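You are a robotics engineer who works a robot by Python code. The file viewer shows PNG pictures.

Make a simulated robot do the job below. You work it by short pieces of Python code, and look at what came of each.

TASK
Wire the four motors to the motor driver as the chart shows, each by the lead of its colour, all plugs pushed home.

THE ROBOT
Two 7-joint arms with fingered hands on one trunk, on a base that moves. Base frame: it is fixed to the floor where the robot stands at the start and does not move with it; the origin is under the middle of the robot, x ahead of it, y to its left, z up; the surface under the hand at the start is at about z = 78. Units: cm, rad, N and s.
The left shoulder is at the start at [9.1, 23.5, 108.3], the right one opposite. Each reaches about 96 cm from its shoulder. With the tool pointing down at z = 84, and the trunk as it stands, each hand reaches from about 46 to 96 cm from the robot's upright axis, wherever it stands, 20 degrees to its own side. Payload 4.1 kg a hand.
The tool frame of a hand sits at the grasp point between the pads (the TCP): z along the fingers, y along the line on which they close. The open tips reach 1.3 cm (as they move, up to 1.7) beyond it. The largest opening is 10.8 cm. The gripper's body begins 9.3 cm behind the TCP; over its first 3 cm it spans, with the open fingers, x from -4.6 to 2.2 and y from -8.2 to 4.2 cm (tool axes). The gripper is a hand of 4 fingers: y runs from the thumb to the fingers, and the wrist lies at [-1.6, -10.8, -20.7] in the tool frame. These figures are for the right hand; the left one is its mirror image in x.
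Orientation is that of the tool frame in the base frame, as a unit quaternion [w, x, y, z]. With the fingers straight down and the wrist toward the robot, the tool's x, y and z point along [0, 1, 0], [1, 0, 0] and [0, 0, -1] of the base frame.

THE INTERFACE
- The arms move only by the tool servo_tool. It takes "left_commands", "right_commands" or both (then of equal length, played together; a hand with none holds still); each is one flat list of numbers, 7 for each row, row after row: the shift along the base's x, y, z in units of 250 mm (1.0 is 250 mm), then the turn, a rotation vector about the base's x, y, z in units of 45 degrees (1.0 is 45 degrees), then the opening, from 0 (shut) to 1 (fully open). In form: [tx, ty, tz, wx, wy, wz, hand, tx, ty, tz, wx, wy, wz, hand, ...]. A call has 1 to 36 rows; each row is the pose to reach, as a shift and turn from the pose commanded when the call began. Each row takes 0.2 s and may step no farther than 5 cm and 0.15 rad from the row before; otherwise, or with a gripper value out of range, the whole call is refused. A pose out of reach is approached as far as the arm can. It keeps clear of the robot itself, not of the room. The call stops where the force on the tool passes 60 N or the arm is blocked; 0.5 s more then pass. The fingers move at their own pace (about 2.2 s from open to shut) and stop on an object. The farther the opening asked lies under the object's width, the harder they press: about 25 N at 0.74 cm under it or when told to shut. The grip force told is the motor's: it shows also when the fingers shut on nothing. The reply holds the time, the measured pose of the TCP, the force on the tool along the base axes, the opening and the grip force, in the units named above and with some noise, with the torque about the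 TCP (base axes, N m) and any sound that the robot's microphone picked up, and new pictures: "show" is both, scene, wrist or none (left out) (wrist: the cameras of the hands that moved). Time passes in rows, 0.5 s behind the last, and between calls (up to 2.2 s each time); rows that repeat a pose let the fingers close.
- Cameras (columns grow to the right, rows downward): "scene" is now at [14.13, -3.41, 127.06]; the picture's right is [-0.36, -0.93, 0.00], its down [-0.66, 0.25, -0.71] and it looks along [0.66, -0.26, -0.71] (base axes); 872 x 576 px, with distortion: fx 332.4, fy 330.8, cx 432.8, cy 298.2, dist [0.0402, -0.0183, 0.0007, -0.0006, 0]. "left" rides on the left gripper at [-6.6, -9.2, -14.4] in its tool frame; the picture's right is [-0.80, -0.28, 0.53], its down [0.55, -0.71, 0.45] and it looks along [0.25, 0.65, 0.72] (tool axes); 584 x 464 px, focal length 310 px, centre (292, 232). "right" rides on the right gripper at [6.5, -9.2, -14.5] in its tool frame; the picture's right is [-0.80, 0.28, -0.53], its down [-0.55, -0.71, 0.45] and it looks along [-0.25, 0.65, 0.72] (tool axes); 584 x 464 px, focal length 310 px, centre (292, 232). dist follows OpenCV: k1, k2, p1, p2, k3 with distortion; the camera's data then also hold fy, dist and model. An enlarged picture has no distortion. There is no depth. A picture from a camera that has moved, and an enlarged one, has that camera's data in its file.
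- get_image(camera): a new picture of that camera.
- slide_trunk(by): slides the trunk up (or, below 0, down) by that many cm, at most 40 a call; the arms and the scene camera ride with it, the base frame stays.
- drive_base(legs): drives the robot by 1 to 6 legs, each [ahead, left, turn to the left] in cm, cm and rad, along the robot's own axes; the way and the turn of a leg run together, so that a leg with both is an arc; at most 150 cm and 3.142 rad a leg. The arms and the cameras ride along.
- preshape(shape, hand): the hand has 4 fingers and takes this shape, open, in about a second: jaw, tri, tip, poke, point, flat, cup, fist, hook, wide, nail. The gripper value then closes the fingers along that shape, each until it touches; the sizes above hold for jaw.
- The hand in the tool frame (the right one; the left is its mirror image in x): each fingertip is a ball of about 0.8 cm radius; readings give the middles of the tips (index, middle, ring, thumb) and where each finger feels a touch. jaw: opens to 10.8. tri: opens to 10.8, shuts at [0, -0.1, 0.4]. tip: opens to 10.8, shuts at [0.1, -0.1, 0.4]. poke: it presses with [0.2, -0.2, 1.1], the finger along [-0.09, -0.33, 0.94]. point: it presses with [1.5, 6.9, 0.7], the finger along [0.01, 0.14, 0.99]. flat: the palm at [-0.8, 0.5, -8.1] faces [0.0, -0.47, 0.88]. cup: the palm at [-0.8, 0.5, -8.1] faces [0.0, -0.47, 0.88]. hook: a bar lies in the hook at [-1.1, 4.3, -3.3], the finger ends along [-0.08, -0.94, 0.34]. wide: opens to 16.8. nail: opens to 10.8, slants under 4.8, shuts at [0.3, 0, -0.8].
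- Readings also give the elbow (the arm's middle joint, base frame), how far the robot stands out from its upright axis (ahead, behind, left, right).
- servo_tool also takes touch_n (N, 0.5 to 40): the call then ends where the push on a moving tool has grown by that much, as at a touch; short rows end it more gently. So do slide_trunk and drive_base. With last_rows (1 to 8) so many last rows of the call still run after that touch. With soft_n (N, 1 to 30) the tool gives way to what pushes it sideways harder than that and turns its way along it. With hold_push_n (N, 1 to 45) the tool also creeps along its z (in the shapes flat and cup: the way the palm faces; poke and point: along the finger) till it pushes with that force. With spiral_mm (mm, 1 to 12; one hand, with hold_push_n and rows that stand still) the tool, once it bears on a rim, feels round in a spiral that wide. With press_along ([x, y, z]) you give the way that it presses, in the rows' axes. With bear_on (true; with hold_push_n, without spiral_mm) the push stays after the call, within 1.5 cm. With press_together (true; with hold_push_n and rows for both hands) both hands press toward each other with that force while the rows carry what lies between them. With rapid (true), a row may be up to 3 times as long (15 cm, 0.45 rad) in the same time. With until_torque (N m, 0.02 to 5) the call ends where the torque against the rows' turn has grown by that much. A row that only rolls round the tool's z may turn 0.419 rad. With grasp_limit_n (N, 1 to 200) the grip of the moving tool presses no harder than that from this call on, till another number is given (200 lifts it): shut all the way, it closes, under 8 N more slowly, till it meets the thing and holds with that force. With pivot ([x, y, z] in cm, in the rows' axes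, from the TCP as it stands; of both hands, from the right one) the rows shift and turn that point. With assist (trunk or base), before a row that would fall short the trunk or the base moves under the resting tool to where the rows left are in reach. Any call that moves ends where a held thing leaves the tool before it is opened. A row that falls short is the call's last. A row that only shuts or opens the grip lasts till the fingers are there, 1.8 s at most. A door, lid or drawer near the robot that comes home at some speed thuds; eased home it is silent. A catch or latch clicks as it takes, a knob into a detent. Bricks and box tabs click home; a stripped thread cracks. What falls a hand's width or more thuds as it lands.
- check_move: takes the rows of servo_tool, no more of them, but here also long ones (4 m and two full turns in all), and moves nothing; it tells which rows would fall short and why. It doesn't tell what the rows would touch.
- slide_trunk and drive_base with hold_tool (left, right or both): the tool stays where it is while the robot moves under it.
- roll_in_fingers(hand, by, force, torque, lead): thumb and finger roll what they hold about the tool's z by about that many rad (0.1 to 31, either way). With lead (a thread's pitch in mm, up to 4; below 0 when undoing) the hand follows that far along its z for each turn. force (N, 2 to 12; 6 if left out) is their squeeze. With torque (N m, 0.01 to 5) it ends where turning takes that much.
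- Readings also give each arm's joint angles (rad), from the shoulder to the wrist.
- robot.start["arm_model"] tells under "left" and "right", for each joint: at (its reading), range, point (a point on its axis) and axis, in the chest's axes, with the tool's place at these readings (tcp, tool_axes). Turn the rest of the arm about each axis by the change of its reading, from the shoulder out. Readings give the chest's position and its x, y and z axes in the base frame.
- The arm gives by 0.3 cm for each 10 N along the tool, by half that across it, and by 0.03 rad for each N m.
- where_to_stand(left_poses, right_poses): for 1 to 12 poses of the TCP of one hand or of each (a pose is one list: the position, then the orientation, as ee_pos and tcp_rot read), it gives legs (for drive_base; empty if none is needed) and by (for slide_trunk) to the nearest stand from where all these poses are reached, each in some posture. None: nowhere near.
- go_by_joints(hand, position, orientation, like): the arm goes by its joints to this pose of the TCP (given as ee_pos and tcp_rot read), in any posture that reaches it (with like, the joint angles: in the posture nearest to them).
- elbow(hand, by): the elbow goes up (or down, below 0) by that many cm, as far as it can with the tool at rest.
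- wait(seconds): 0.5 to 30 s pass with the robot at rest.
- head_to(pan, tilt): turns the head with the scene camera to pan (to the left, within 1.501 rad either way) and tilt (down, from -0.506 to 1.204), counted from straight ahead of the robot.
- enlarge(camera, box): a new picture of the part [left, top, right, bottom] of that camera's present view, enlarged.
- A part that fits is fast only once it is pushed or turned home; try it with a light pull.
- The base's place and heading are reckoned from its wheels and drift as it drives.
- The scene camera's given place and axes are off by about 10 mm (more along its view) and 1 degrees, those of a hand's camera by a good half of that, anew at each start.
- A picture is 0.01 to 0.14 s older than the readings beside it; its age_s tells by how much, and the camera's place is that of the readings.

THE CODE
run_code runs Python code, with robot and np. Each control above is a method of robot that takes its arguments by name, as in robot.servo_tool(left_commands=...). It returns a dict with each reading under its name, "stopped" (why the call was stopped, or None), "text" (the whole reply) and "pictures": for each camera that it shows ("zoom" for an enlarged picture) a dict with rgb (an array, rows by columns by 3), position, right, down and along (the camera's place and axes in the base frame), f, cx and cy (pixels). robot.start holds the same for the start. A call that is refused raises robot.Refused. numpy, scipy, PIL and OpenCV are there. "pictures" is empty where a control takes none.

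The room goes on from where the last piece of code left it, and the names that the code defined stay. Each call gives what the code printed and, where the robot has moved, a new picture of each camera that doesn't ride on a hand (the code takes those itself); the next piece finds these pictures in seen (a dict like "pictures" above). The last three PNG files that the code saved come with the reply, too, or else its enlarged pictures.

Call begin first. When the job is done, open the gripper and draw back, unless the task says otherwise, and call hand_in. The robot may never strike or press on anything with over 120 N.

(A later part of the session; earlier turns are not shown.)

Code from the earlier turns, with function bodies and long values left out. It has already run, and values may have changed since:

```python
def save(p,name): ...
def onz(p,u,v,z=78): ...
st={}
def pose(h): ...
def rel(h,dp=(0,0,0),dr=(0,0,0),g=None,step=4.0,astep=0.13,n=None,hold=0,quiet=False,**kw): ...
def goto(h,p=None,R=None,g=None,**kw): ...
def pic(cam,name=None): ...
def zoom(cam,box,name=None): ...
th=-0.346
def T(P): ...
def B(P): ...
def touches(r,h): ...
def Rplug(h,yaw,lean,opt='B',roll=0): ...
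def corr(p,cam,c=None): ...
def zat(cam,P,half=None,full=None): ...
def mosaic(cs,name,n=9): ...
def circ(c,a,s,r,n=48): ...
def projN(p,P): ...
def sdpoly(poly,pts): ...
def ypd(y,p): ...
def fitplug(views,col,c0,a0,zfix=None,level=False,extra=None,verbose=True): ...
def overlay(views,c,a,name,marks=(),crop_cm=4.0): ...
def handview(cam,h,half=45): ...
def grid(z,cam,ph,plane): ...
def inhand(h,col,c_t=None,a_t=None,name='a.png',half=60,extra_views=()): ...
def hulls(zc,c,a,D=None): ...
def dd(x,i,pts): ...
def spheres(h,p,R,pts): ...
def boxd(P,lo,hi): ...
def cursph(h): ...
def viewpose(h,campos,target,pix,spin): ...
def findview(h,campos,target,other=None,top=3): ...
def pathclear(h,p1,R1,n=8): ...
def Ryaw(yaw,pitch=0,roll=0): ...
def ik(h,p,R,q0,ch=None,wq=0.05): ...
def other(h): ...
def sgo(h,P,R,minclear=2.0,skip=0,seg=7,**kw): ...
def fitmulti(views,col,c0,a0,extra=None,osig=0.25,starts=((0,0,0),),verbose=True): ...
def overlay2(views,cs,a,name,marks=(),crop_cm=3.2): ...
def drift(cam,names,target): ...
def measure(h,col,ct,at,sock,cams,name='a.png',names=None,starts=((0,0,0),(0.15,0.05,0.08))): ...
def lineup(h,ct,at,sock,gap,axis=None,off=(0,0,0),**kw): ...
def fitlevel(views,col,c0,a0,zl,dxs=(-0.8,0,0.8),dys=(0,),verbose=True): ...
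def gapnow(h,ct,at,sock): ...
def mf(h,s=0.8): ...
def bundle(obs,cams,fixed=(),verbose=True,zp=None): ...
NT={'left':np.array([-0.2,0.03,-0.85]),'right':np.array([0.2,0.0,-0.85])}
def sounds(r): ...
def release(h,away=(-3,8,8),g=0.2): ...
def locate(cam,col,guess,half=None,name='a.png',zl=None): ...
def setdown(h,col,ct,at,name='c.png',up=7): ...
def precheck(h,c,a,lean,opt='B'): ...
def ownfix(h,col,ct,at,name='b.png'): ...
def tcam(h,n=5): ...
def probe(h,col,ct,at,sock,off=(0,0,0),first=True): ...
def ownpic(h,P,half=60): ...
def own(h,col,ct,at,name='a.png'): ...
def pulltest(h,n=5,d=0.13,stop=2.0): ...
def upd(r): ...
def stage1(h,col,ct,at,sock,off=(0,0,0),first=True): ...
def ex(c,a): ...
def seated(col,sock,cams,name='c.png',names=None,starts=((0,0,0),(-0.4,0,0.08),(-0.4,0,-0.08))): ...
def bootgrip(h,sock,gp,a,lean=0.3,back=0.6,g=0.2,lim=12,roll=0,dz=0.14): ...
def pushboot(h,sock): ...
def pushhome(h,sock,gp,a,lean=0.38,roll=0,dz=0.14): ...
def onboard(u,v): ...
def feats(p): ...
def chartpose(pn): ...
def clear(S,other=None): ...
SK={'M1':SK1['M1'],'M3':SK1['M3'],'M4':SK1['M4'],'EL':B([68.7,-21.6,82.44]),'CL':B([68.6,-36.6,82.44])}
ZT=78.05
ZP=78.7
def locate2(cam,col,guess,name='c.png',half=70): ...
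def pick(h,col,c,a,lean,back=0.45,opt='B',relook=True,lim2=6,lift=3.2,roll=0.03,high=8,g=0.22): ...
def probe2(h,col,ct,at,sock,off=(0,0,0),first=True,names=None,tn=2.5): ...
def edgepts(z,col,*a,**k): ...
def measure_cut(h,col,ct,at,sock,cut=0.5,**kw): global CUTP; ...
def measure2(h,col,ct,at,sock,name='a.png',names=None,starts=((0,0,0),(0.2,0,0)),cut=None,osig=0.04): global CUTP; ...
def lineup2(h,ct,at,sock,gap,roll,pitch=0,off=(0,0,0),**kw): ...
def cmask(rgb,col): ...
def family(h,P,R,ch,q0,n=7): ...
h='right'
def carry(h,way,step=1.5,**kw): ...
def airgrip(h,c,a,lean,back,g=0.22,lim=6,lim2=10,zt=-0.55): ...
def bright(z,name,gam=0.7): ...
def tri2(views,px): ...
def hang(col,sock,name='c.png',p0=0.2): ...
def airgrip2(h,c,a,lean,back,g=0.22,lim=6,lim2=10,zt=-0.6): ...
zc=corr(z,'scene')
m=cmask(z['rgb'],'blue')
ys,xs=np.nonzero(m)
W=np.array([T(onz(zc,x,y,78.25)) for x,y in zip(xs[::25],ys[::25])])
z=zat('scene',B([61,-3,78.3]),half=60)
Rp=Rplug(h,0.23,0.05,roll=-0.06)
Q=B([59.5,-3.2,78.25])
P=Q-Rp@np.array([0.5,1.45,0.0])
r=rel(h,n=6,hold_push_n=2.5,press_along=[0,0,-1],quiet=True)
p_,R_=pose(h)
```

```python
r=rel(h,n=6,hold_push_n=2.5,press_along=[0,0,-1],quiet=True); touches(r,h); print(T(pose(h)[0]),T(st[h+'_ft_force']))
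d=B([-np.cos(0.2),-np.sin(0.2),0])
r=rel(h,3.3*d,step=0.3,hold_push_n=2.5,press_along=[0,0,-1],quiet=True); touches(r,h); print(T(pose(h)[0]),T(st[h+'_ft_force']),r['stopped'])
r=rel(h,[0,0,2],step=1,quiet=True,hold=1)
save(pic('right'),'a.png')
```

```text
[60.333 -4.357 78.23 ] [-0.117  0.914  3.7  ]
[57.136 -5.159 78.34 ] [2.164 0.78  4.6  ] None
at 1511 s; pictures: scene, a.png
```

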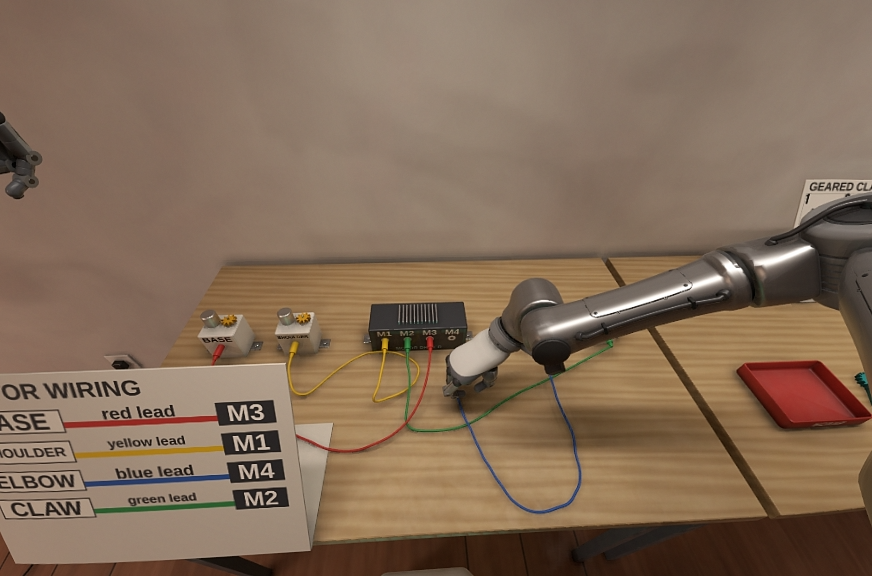

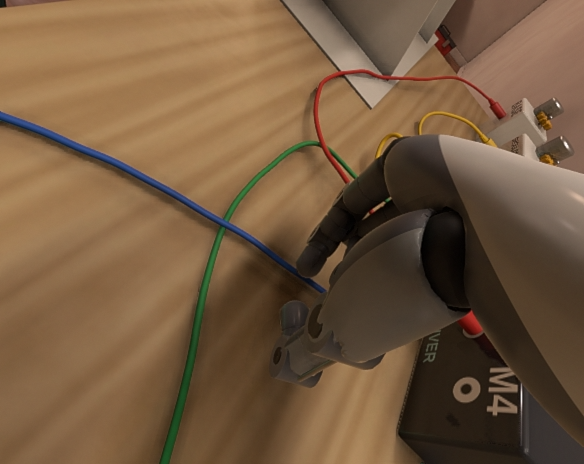

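```python
r=goto(h,B([64,-9,89]),Rplug(h,0.1,0.05),g=0.16,step=1.5,quiet=True,hold=3)
c,a=locate2(h,'blue',B([63.1,-2.7,ZP]),name='a.png')
z=zat('scene',B([60,-3,78.3]),half=60); save(z,'b.png'); zc=corr(z,'scene')
m=cmask(z['rgb'],'blue')
for y in range(200,570,30):
    xs=np.nonzero(m[y,:700])[0]
    if len(xs): print(y,len(xs),T(onz(zc,xs.mean(),y,78.25)).round(2))
```

```text
plug [62.597 -2.258 78.7  ] yaw 0.076
200 42 [63.09 -2.21 78.25]
230 43 [62.07 -2.26 78.25]
260 25 [61.08 -2.29 78.25]
290 14 [60.11 -2.36 78.25]
320 14 [59.15 -2.5  78.25]
350 14 [58.21 -2.7  78.25]
380 15 [57.28 -2.9  78.25]
410 14 [56.37 -3.13 78.25]
440 14 [55.48 -3.35 78.25]
470 14 [54.6  -3.5  78.25]
500 15 [53.74 -3.66 78.25]
530 15 [52.9  -3.87 78.25]
560 16 [52.06 -4.18 78.25]
at 1513 s; pictures: scene, a.png, b.png
```

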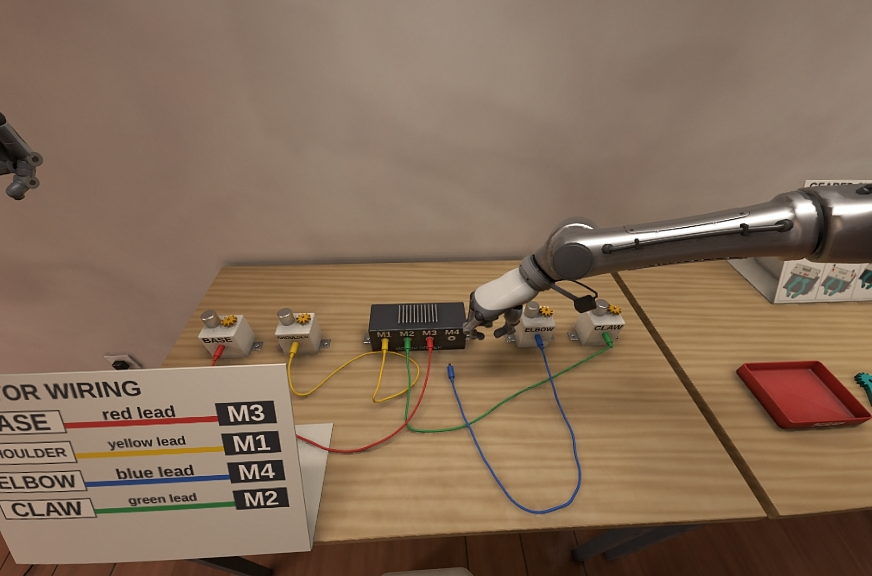

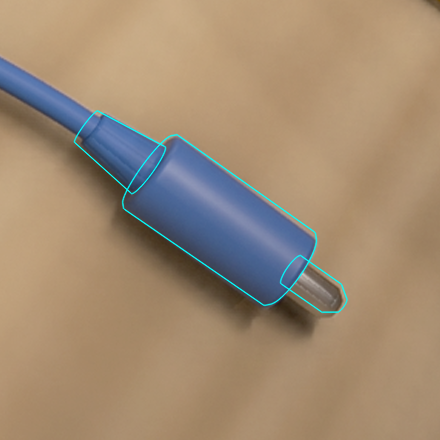

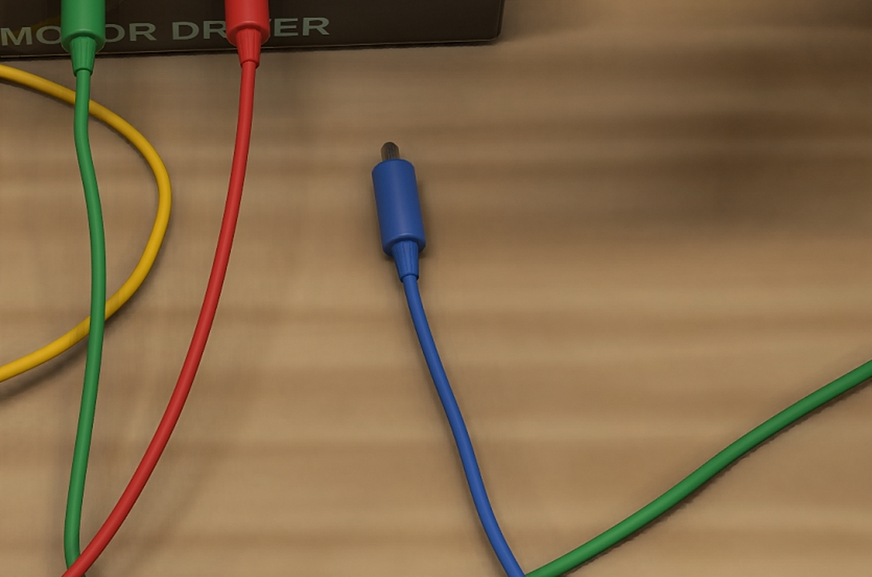

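```python
Rp=Rplug(h,0.25,0.05,roll=-0.06); Q=B([58.7,-2.6,78.25]); P=Q-Rp@np.array([0.5,1.45,0.0]); P[2]=ZT+0.7
r=goto(h,P+[0,0,4],Rp,g=0.16,quiet=True,step=1.5); r=goto(h,P,Rp,touch_n=3,step=0.6,quiet=True); print(r['stopped'])
r=goto(h,P,Rp,quiet=True,hold=1)
r=rel(h,n=9,hold_push_n=2.5,press_along=[0,0,-1],quiet=True); print(T(pose(h)[0]),T(st[h+'_ft_force']))
r=rel(h,B([-2.6,-3.2,0]),step=0.3,hold_push_n=2.5,press_along=[0,0,-1],quiet=True); touches(r,h); print(T(pose(h)[0]),T(st[h+'_ft_force']),r['stopped'])
r=rel(h,[0,0,4],step=1,quiet=True)
r=goto(h,B([62,-9,88]),Rplug(h,0.3,0.05),g=0.2,step=1.5,quiet=True,hold=3)
c,a=locate2(h,'blue',B([60.3,-3.5,ZP]),name='a.png',half=90); c2,a2=locate2('scene','blue',c,name='b.png',half=50)
```

```text
None
[59.618 -3.584 78.53 ] [-0.264  0.436  3.6  ]
[56.984 -6.978 78.54 ] [1.498 0.859 2.4  ] None
plug [59.863 -4.797 78.7  ] yaw 0.613
plug [59.723 -4.823 78.7  ] yaw 0.586
at 1526 s; pictures: scene, a.png, b.png
```

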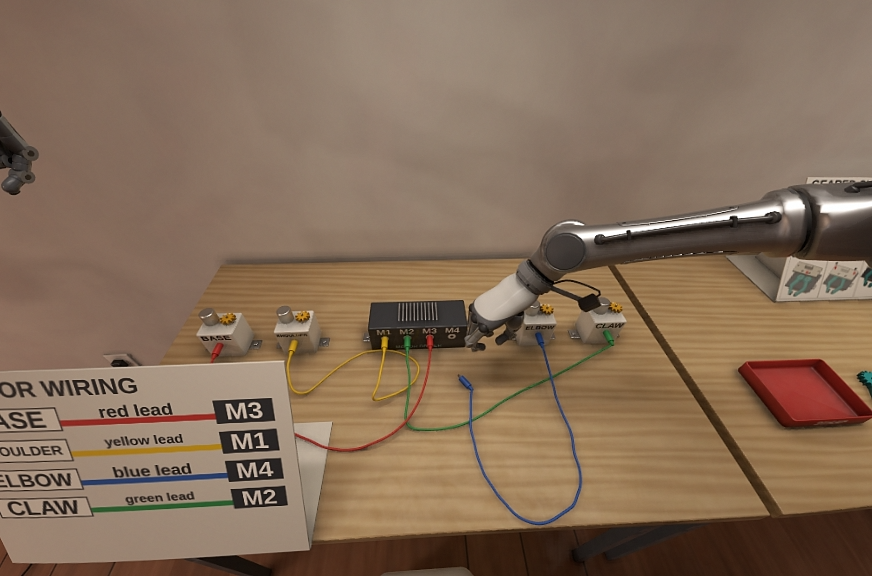

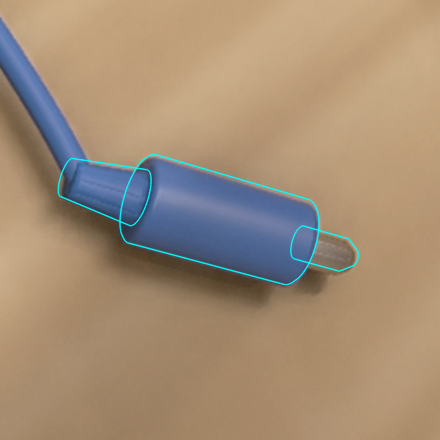

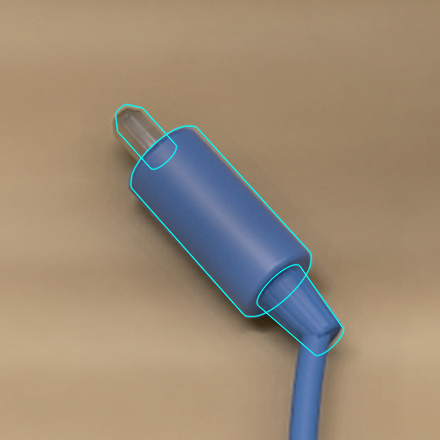

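```python
def airgrip3(h,c,a,lean,back,g=0.22,lim=6,lim2=10,zt=-0.6,up=0.13):
    Rp=Rplug(h,np.arctan2(a[1],a[0])-th,lean,roll=0.02); Q=c-back*a; P=Q-Rp@np.array([0.25 if h=='right' else -0.25,0.03,zt])
    goto(h,P+[0,0,4],Rp,g=g,quiet=True,step=1.5,astep=0.08)
    r=goto(h,P+[0,0,0.5],Rp,touch_n=3,step=0.5,quiet=True); touches(r,h)
    if r['stopped']: print('stopped',T(pose(h)[0])); return None
    goto(h,P+[0,0,0.5],Rp,quiet=True,hold=2)
    r=rel(h,[0,0,-0.8],step=0.06,touch_n=3,quiet=True); F=mf(h,0.6); print('down',T(pose(h)[0]),r['stopped'] is not None,F)
    r=rel(h,[0,0,up+0.03*max(F[2],0)],n=1,hold=3,quiet=True); print('hover',T(pose(h)[0]),T(st[h+'_mean force']),'target',T(P))
    r=rel(h,g=0.0,n=10,grasp_limit_n=lim); touches(r,h)
    r=rel(h,[0,0,2.0],step=0.8,quiet=True); touches(r,h)
    r=rel(h,g=0.0,n=2,grasp_limit_n=lim2); touches(r,h)
    return Rp.T@(c-P),Rp.T@a
c=0.5*(c+c2); a=a+a2; a/=np.linalg.norm(a)
if precheck(h,c,a,0.28):
    out=airgrip3(h,c,a,0.28,0.55); print(out)
    if out is not None: ct,at=own(h,'blue',*out)
```

```text
every row is in reach margin 0.49 [-0.9  0.6  0.6  2.2  5.6  4.1  5.5 11.1  9.3  9.4 15.  20.6 25.1 26.  33.6 35.6]
down [59.803 -4.92  78.3  ] True [-0.233  0.469  0.36 ]
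hover [59.789 -4.883 78.33 ] [0.182 0.204 0.1  ] target [59.685 -4.907 78.192]
right: p=[ 54.59 -24.87  78.32] q=[ 0.138 -0.127  0.982  0.027] F=[0.1 1.  0.4] T=[ 0.01  0.03 -0.03] w=0.8 gf=6.3
  > right_touch: [[0.17, 0.53, -0.64], -, -, [0.2, -0.71, -0.68]]
  > right_touch: [[0.32, 0.52, -0.67], -, -, [0.08, -0.69, -0.58]]
right: p=[ 54.56 -24.93  80.41] q=[ 0.138 -0.127  0.982  0.027] F=[ 0.  -0.6 -0.3] T=[ 0.04  0.   -0.02] w=0.65 gf=10.0
  > right_touch: [[0.34, 0.52, -0.56], -, -, [0.07, -0.67, -0.58]]
(array([-0.279,  0.03 , -0.448]), array([-0.961, -0.   ,  0.276]))
own view: c [-0.358  0.067  0.173] a [-0.959  0.048  0.281]
at 1540 s; pictures: scene, a.png
```

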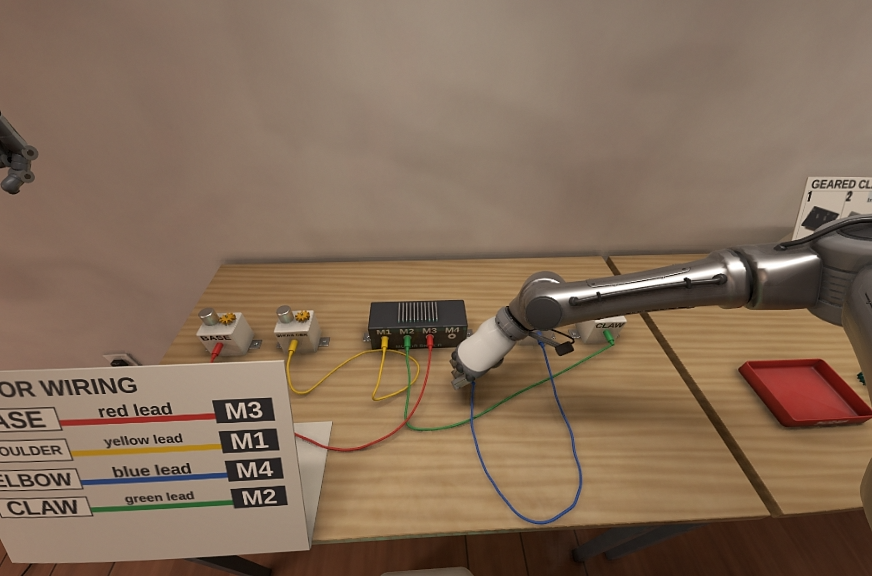

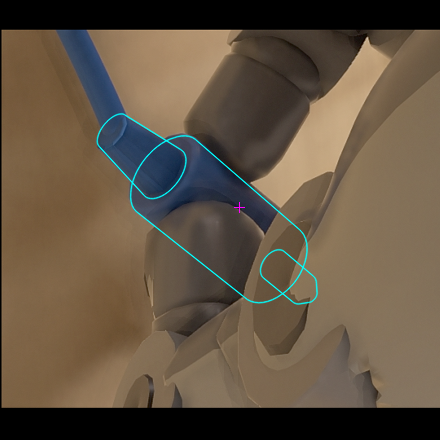

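```python
r=goto(h,B([62.5,-2.8,82.7]),Rplug(h,-0.03,0.17,roll=0.12),step=0.7,astep=0.06,quiet=True,hold=3); touches(r,h)
ct,at=measure2(h,'blue',np.array([-0.25,0.0,-0.1]),np.array([-0.96,0.03,0.28]),'M4',names=['M4'],starts=((0,0,0),(0.15,0,0),(-0.15,0,0)))
print(st[h+'_grip_force'],T(st['right_elbow']))
```

```text
> right_touch: [[0.28, 0.56, -0.6], -, -, [0.05, -0.74, -0.51]]
scene  []
plug [62.729 -2.772 82.607] yaw 0.060 pitch -0.127 score [116.  78.] offs [0.05 0.01]
in tool [-0.193 -0.114  0.005] [-0.949  0.073  0.306]  tip-socket [-3.858  0.042 -0.012] axis [ 0.99   0.06  -0.126]
9.8 [ 45.808 -45.331 113.18 ]
at 1543 s; pictures: scene, a.png
```

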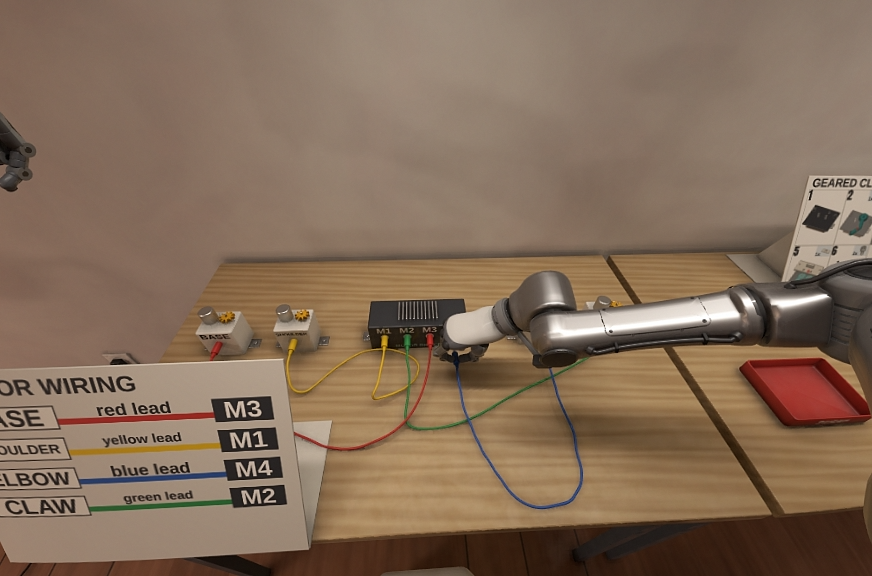

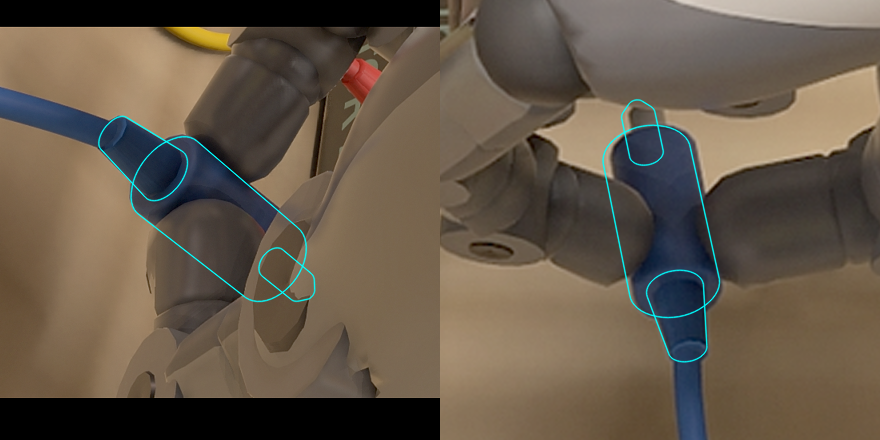

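```python
ct=np.array([-0.19,-0.12,-0.02]); at=np.array([-0.951,0.04,0.306]); at/=np.linalg.norm(at)
r=lineup2(h,ct,at,'M4',2.0,0.12,pitch=-0.04)
r=lineup2(h,ct,at,'M4',0.6,0.12,pitch=-0.04,step=0.3)
upd(robot.wait(seconds=0.5)); gapnow(h,ct,at,'M4')
c_,a_=measure2(h,'blue',ct,at,'M4',names=['M4'],cut=0.3,starts=((0,0,0),(0.15,0,0),(-0.15,0,0)))
print(st[h+'_grip_force'],st.get(h+'_touch'))
z=zat('scene',SK['M4']-B([2,-2,0]),half=30); bright(z,'b.png')
```

```text
> right_touch: [[0.34, 0.47, -0.61], -, -, [0.12, -0.71, -0.51]]
  > right_touch: [[0.28, 0.5, -0.59], -, -, [0.09, -0.65, -0.5]]
tip-socket [-0.639  0.027  0.172] F [-0.248 -0.196  0.   ]
scene  []
plug [65.809 -2.586 82.677] yaw 0.025 pitch -0.022 score [110.  49.] offs [0.03 0.01]
in tool [-0.097 -0.04  -0.1  ] [-0.954  0.069  0.291]  tip-socket [-0.745  0.167  0.277] axis [ 0.999  0.025 -0.022]
10.1 [[0.24, 0.51, -0.59], None, None, [0.08, -0.74, -0.49]]
at 1550 s; pictures: scene, a.png, b.png
```

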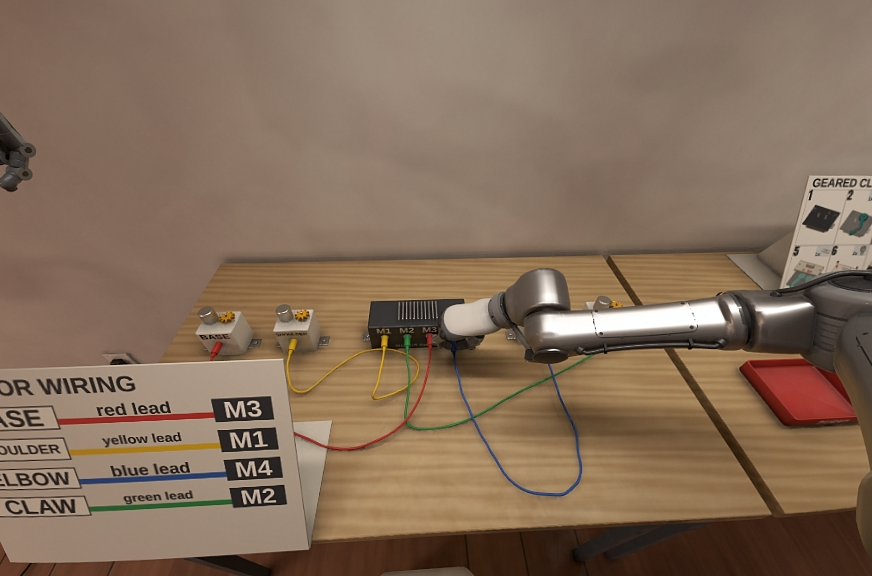

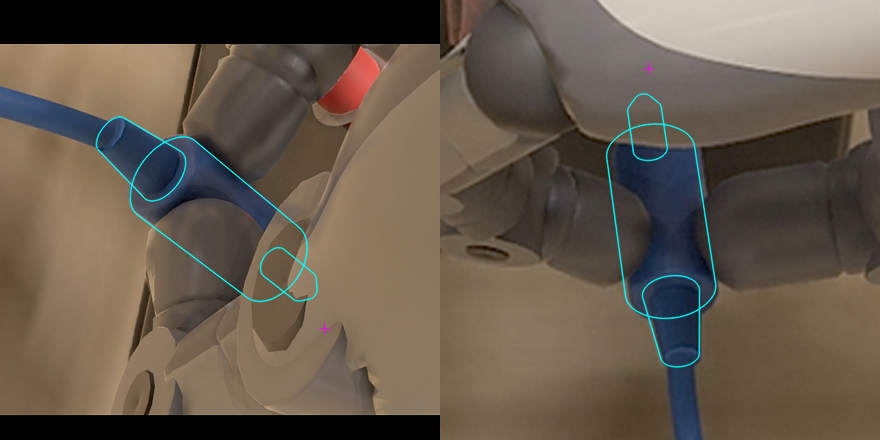

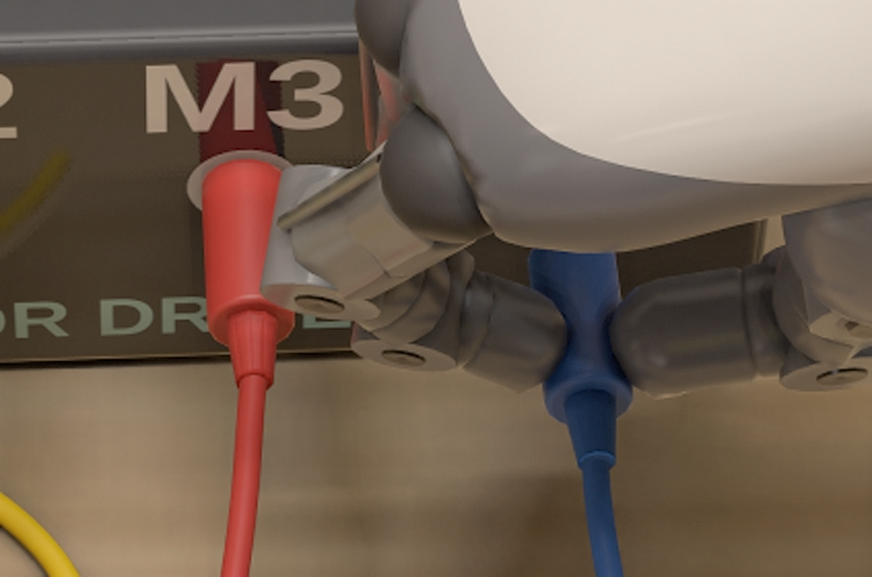

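```python
ct=np.array([-0.14,-0.08,-0.06]); at=np.array([-0.953,0.042,0.298]); at/=np.linalg.norm(at)
g=gapnow(h,ct,at,'M4')
r=rel(h,B([0.25,-g[1],-g[2]]),n=2,hold=2,quiet=True); upd(robot.wait(seconds=0.5)); g=gapnow(h,ct,at,'M4')
if abs(g[2])>0.07 or abs(g[1])>0.07: r=rel(h,B([0,-0.7*g[1],-0.7*g[2]]),n=1,hold=2,quiet=True); g=gapnow(h,ct,at,'M4')
r=rel(h,B([1.0,0,0]),step=0.08,touch_n=3.5,quiet=True); sounds(r); print('stopped' if r['stopped'] else 'no touch',st.get(h+'_touch'),st[h+'_grip_force']); print(mf(h,0.5)); gapnow(h,ct,at,'M4')
c_,a_=measure2(h,'blue',ct,at,'M4',names=['M4'],cut=0.4,starts=((0,0,0),(-0.15,0,0)))
z=zat('scene',SK['M4']-B([2,-2,0]),half=30); bright(z,'b.png')
```

```text
tip-socket [-0.695  0.069  0.221] F [-0.248 -0.196  0.   ]
tip-socket [-0.368  0.134 -0.119] F [ 0.248  0.196 -0.7  ]
tip-socket [-0.363 -0.056 -0.079] F [-0.384  0.18   0.   ]
  text: ["stopped in row 13 (right hand): the force on the tool changed by as much as was asked; the commanded pose now lies on the row's line, as far along as the tool got"]
stopped [[0.07, 0.45, -0.37], None, None, [0.1, -0.7, -0.44]] 9.7
[-0.588  0.894 -0.29 ]
tip-socket [ 0.38   0.063 -0.109] F [-0.937  0.831 -0.2  ]
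scene  []
plug [66.889 -2.678 82.436] yaw 0.057 pitch -0.023 score [122.  52.] offs [0.06 0.04]
in tool [-0.105 -0.137 -0.223] [-0.95   0.1    0.294]  tip-socket [0.297 0.124 0.052] axis [ 0.998  0.057 -0.023]
at 1557 s; pictures: scene, a.png, b.png
```

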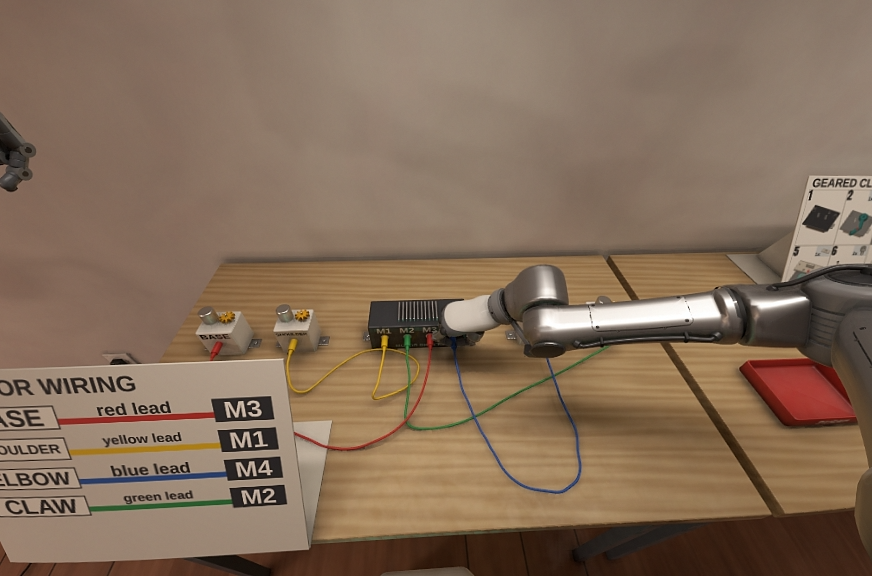

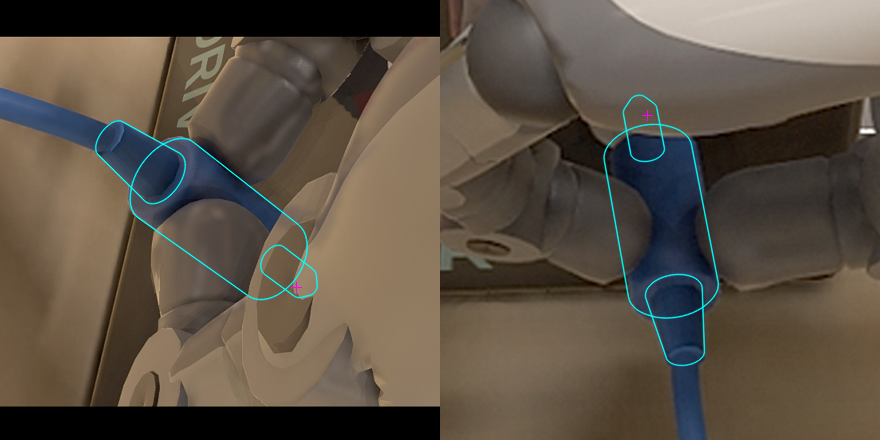

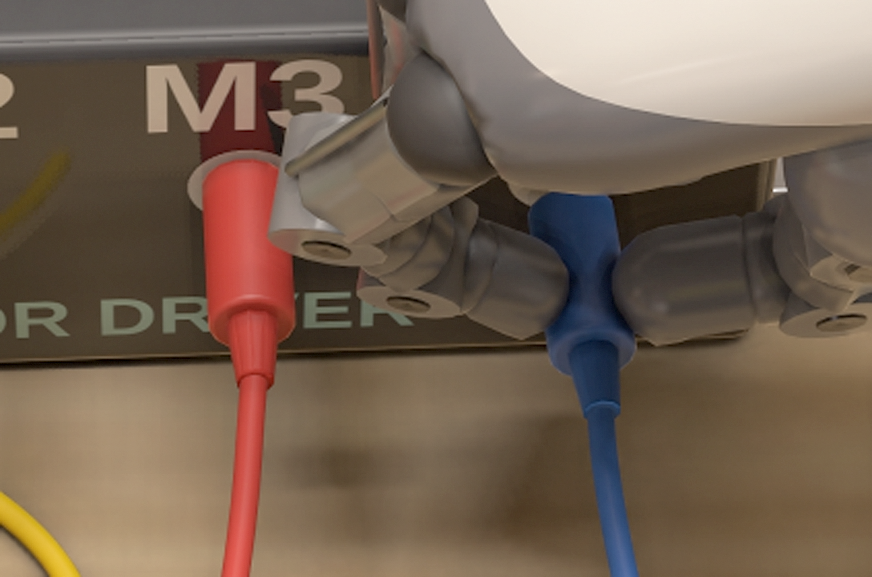

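```python
for i in range(4):
    r=rel(h,B([0.14,0.015,-0.01]),n=2,quiet=True,hold=1); sounds(r); F=mf(h,0.5); tc=st.get(h+'_touch'); print('  mean',F,tc,st[h+'_grip_force'],st[h+'_gripper_width'])
    if F[0]<-4.8 or not(tc and tc[0] and tc[3]) or tc[0][2]+tc[3][2]>-0.5: break
c_,a_=measure2(h,'blue',ct,at,'M4',names=['M4'],cut=0.6,starts=((0,0,0),(-0.2,0,0)))
z=zat('scene',SK['M4']-B([2,-2,0]),half=30); bright(z,'b.png')
```

```text
text: []
  mean [-3.989  0.125 -0.36 ] [[0.14, 0.43, -0.26], None, None, [0.07, -0.71, -0.41]] 10.3 0.63
  text: []
  mean [-2.774 -0.798  0.32 ] [[0.16, 0.47, -0.29], None, None, [-0.08, -0.7, -0.28]] 9.3 0.72
  text: []
  mean [-5.134 -0.65  -0.71 ] [[0.18, 0.42, -0.18], None, None, [-0.03, -0.71, -0.16]] 10.1 0.64
scene  []
plug [67.016 -2.672 82.189] yaw 0.024 pitch 0.064 score [108.  58.] offs [ 0.09 -0.03]
in tool [ 0.101 -0.232 -0.066] [-0.976  0.08   0.204]  tip-socket [0.429 0.028 0.044] axis [0.998 0.024 0.064]
at 1562 s; pictures: scene, a.png, b.png
```

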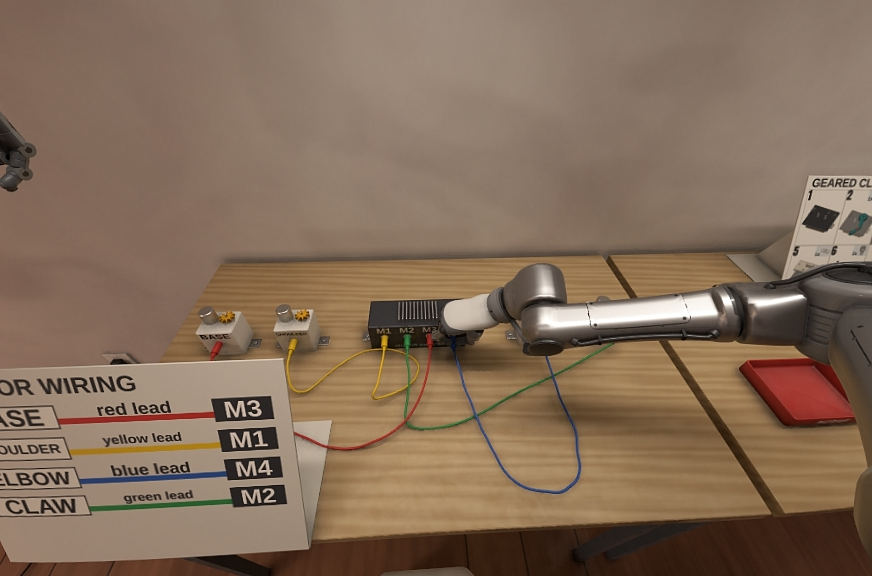

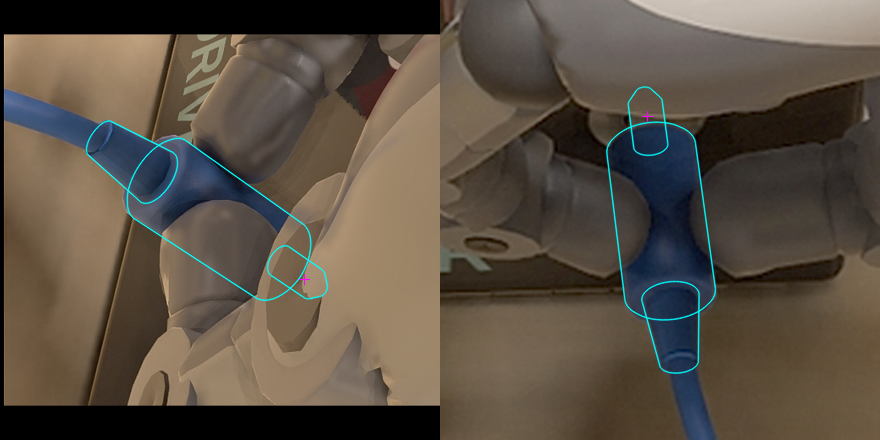

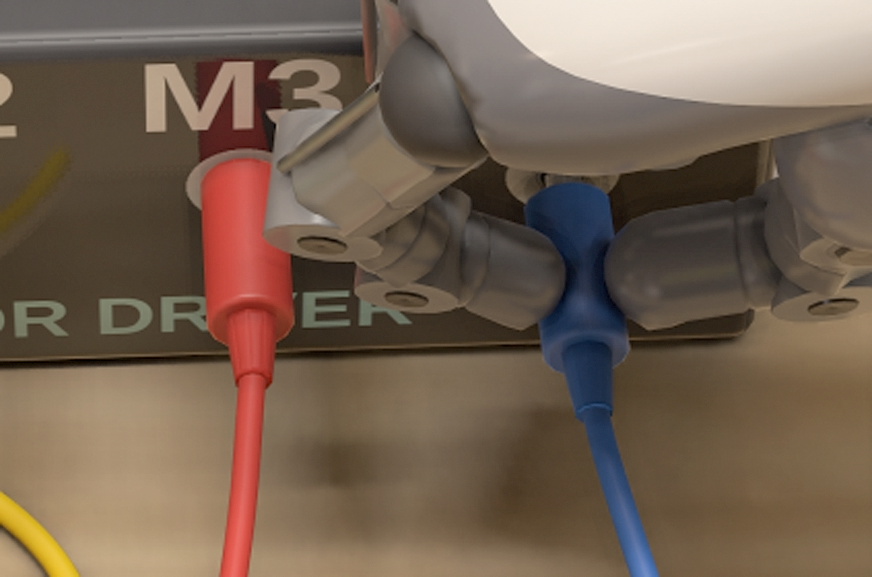

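```python
r=rel(h,B([-0.1,0,0]),g=0.15,n=7,quiet=True); touches(r,h); sounds(r)
r=rel(h,B([-0.5,-0.3,2.0]),step=0.4,quiet=True); sounds(r); touches(r,h)
r=goto(h,B([66,-6,90]),Rplug(h,0,0.15,roll=0.1),step=1,quiet=True,hold=3)
c,a=hang('blue','M4',p0=0.08)
```

```text
text: []
  text: []
plug [66.948 -2.761 82.18 ] yaw 0.031 pitch 0.093 score [103. 151.] offs [ 0.01 -0.06]
tip-socket [0.44  0.028 0.033] sleeve [-3.71  -0.101 -0.353]
at 1568 s; pictures: scene, c.png
```

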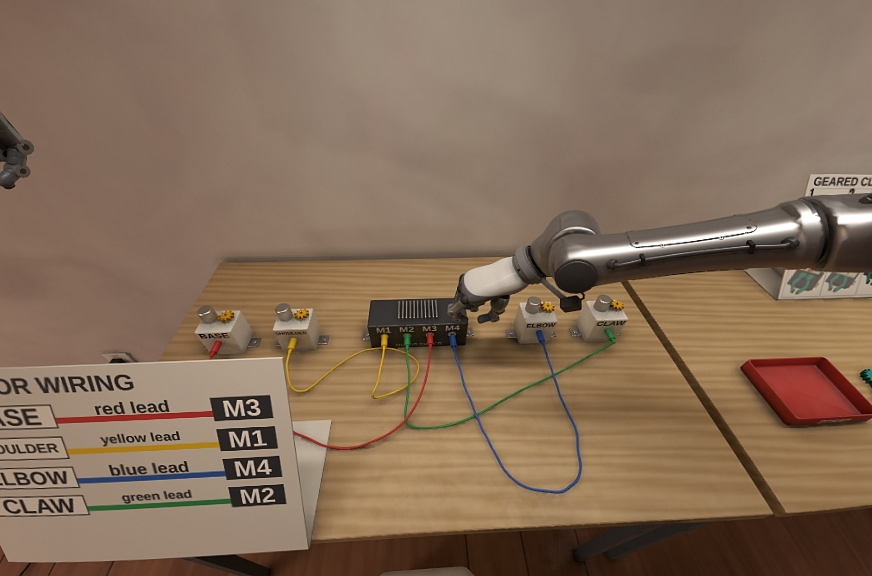

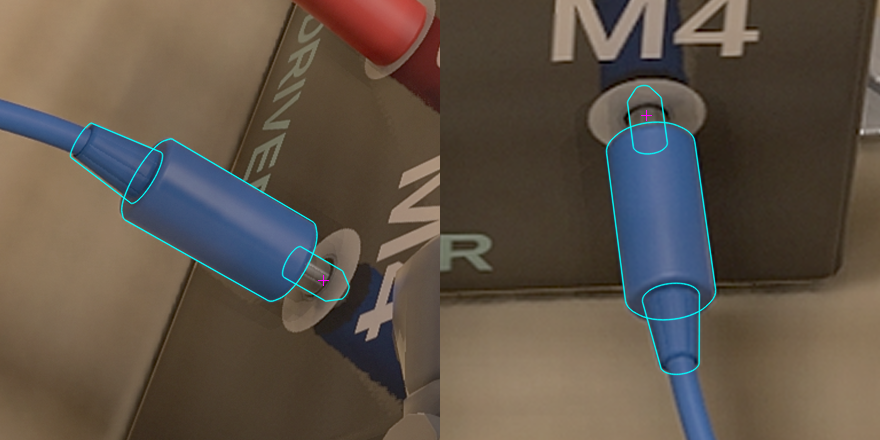

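```python
ok=bootgrip(h,'M4',0.52,a,lean=0.4,roll=0.06,g=0.18,dz=0.14)
if ok:
    p_,R_=pose(h); save(ownpic(h,p_+R_@[0,0,-.7],half=75),'a.png')
    print('snap',pushboot(h,'M4'))
```

```text
place error [0.059 0.286 0.058]
right: p=[ 60.89 -24.62  81.53] q=[ 0.203  0.174  0.963 -0.005] F=[-1.3  0.1  0.2] T=[-0.02  0.    0.01] w=0.0 gf=5.4
  > right_touch: [[0.16, 0.36, -0.81], -, -, [-0.03, -0.33, -0.79]]
[[0.33, 0.8, -0.67], [-0.9, -0.34, -6.28], [-2.81, -0.58, -6.9], [0.21, -0.91, -0.82]]
pinch [ 0.065  0.015 -0.8  ] rel socket [-3.534  0.184 -0.141]
  text: []
8 moved [-0.073 -0.005  0.03 ] F [-8.363  0.493 -0.5  ] 0.0 12.1 [[0.27, 0.37, -0.8], None, None, [0.02, -0.31, -0.84]]
  text: ['heard: snap']
14 moved [0.545 0.111 0.03 ] F [-10.263  -0.723  -0.3  ] 0.0 12.3 [[0.23, 0.37, -0.79], None, None, [0.04, -0.44, -0.82]]
  text: []
14 moved [ 0.617 -0.001  0.16 ] F [-13.315  -1.398   0.6  ] 0.0 12.3 [[0.18, 0.35, -0.8], None, None, [-0.04, -0.43, -0.72]]
snap True
at 1581 s; pictures: scene, a.png
```

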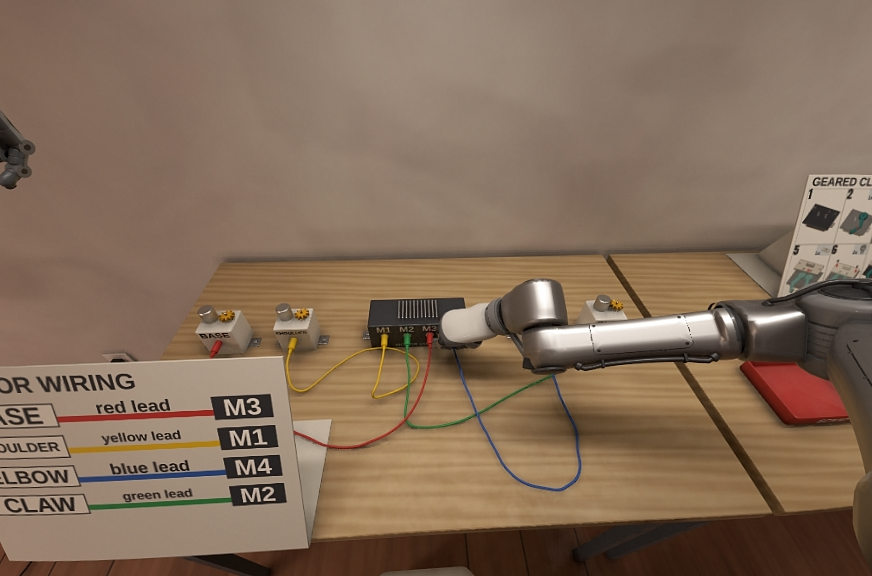

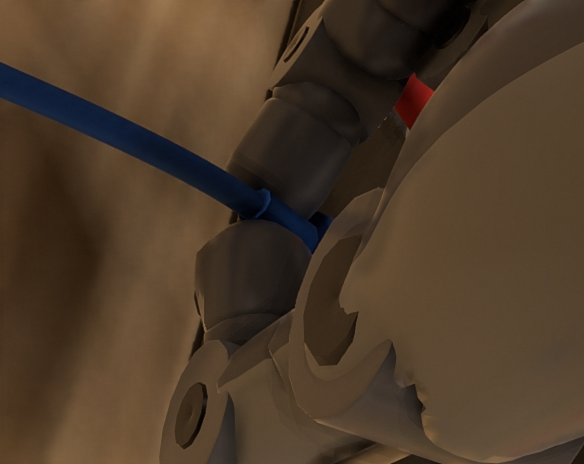

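```python
r=rel(h,B([-0.3,0,0]),n=1,hold=1,quiet=True); sounds(r)
r=rel(h,g=0.15,n=6,quiet=True); touches(r,h)
r=rel(h,B([-1.2,0,5]),step=0.7,touch_n=4,quiet=True); touches(r,h); print(r['stopped'])
r=goto(h,B([65.5,-8,93]),Rplug(h,0,0.1),step=1,quiet=True,hold=3)
def drift0(cam,names,target): return np.zeros(3)
_drift=drift; drift=drift0
gp,a=seated('blue','M4',['right','scene'],name='a.png')
save(pic('right'),'b.png'); save(pic('left'),'c.png')
```

```text
text: []
None
plug [67.582 -2.689 82.411] yaw 0.012 pitch -0.015 score [114. 103.] offs [0.06 0.04]
M4 gap [-0.09 -0.05] axis [ 1.     0.012 -0.015]
at 1590 s; pictures: scene, a.png, b.png, c.png
```

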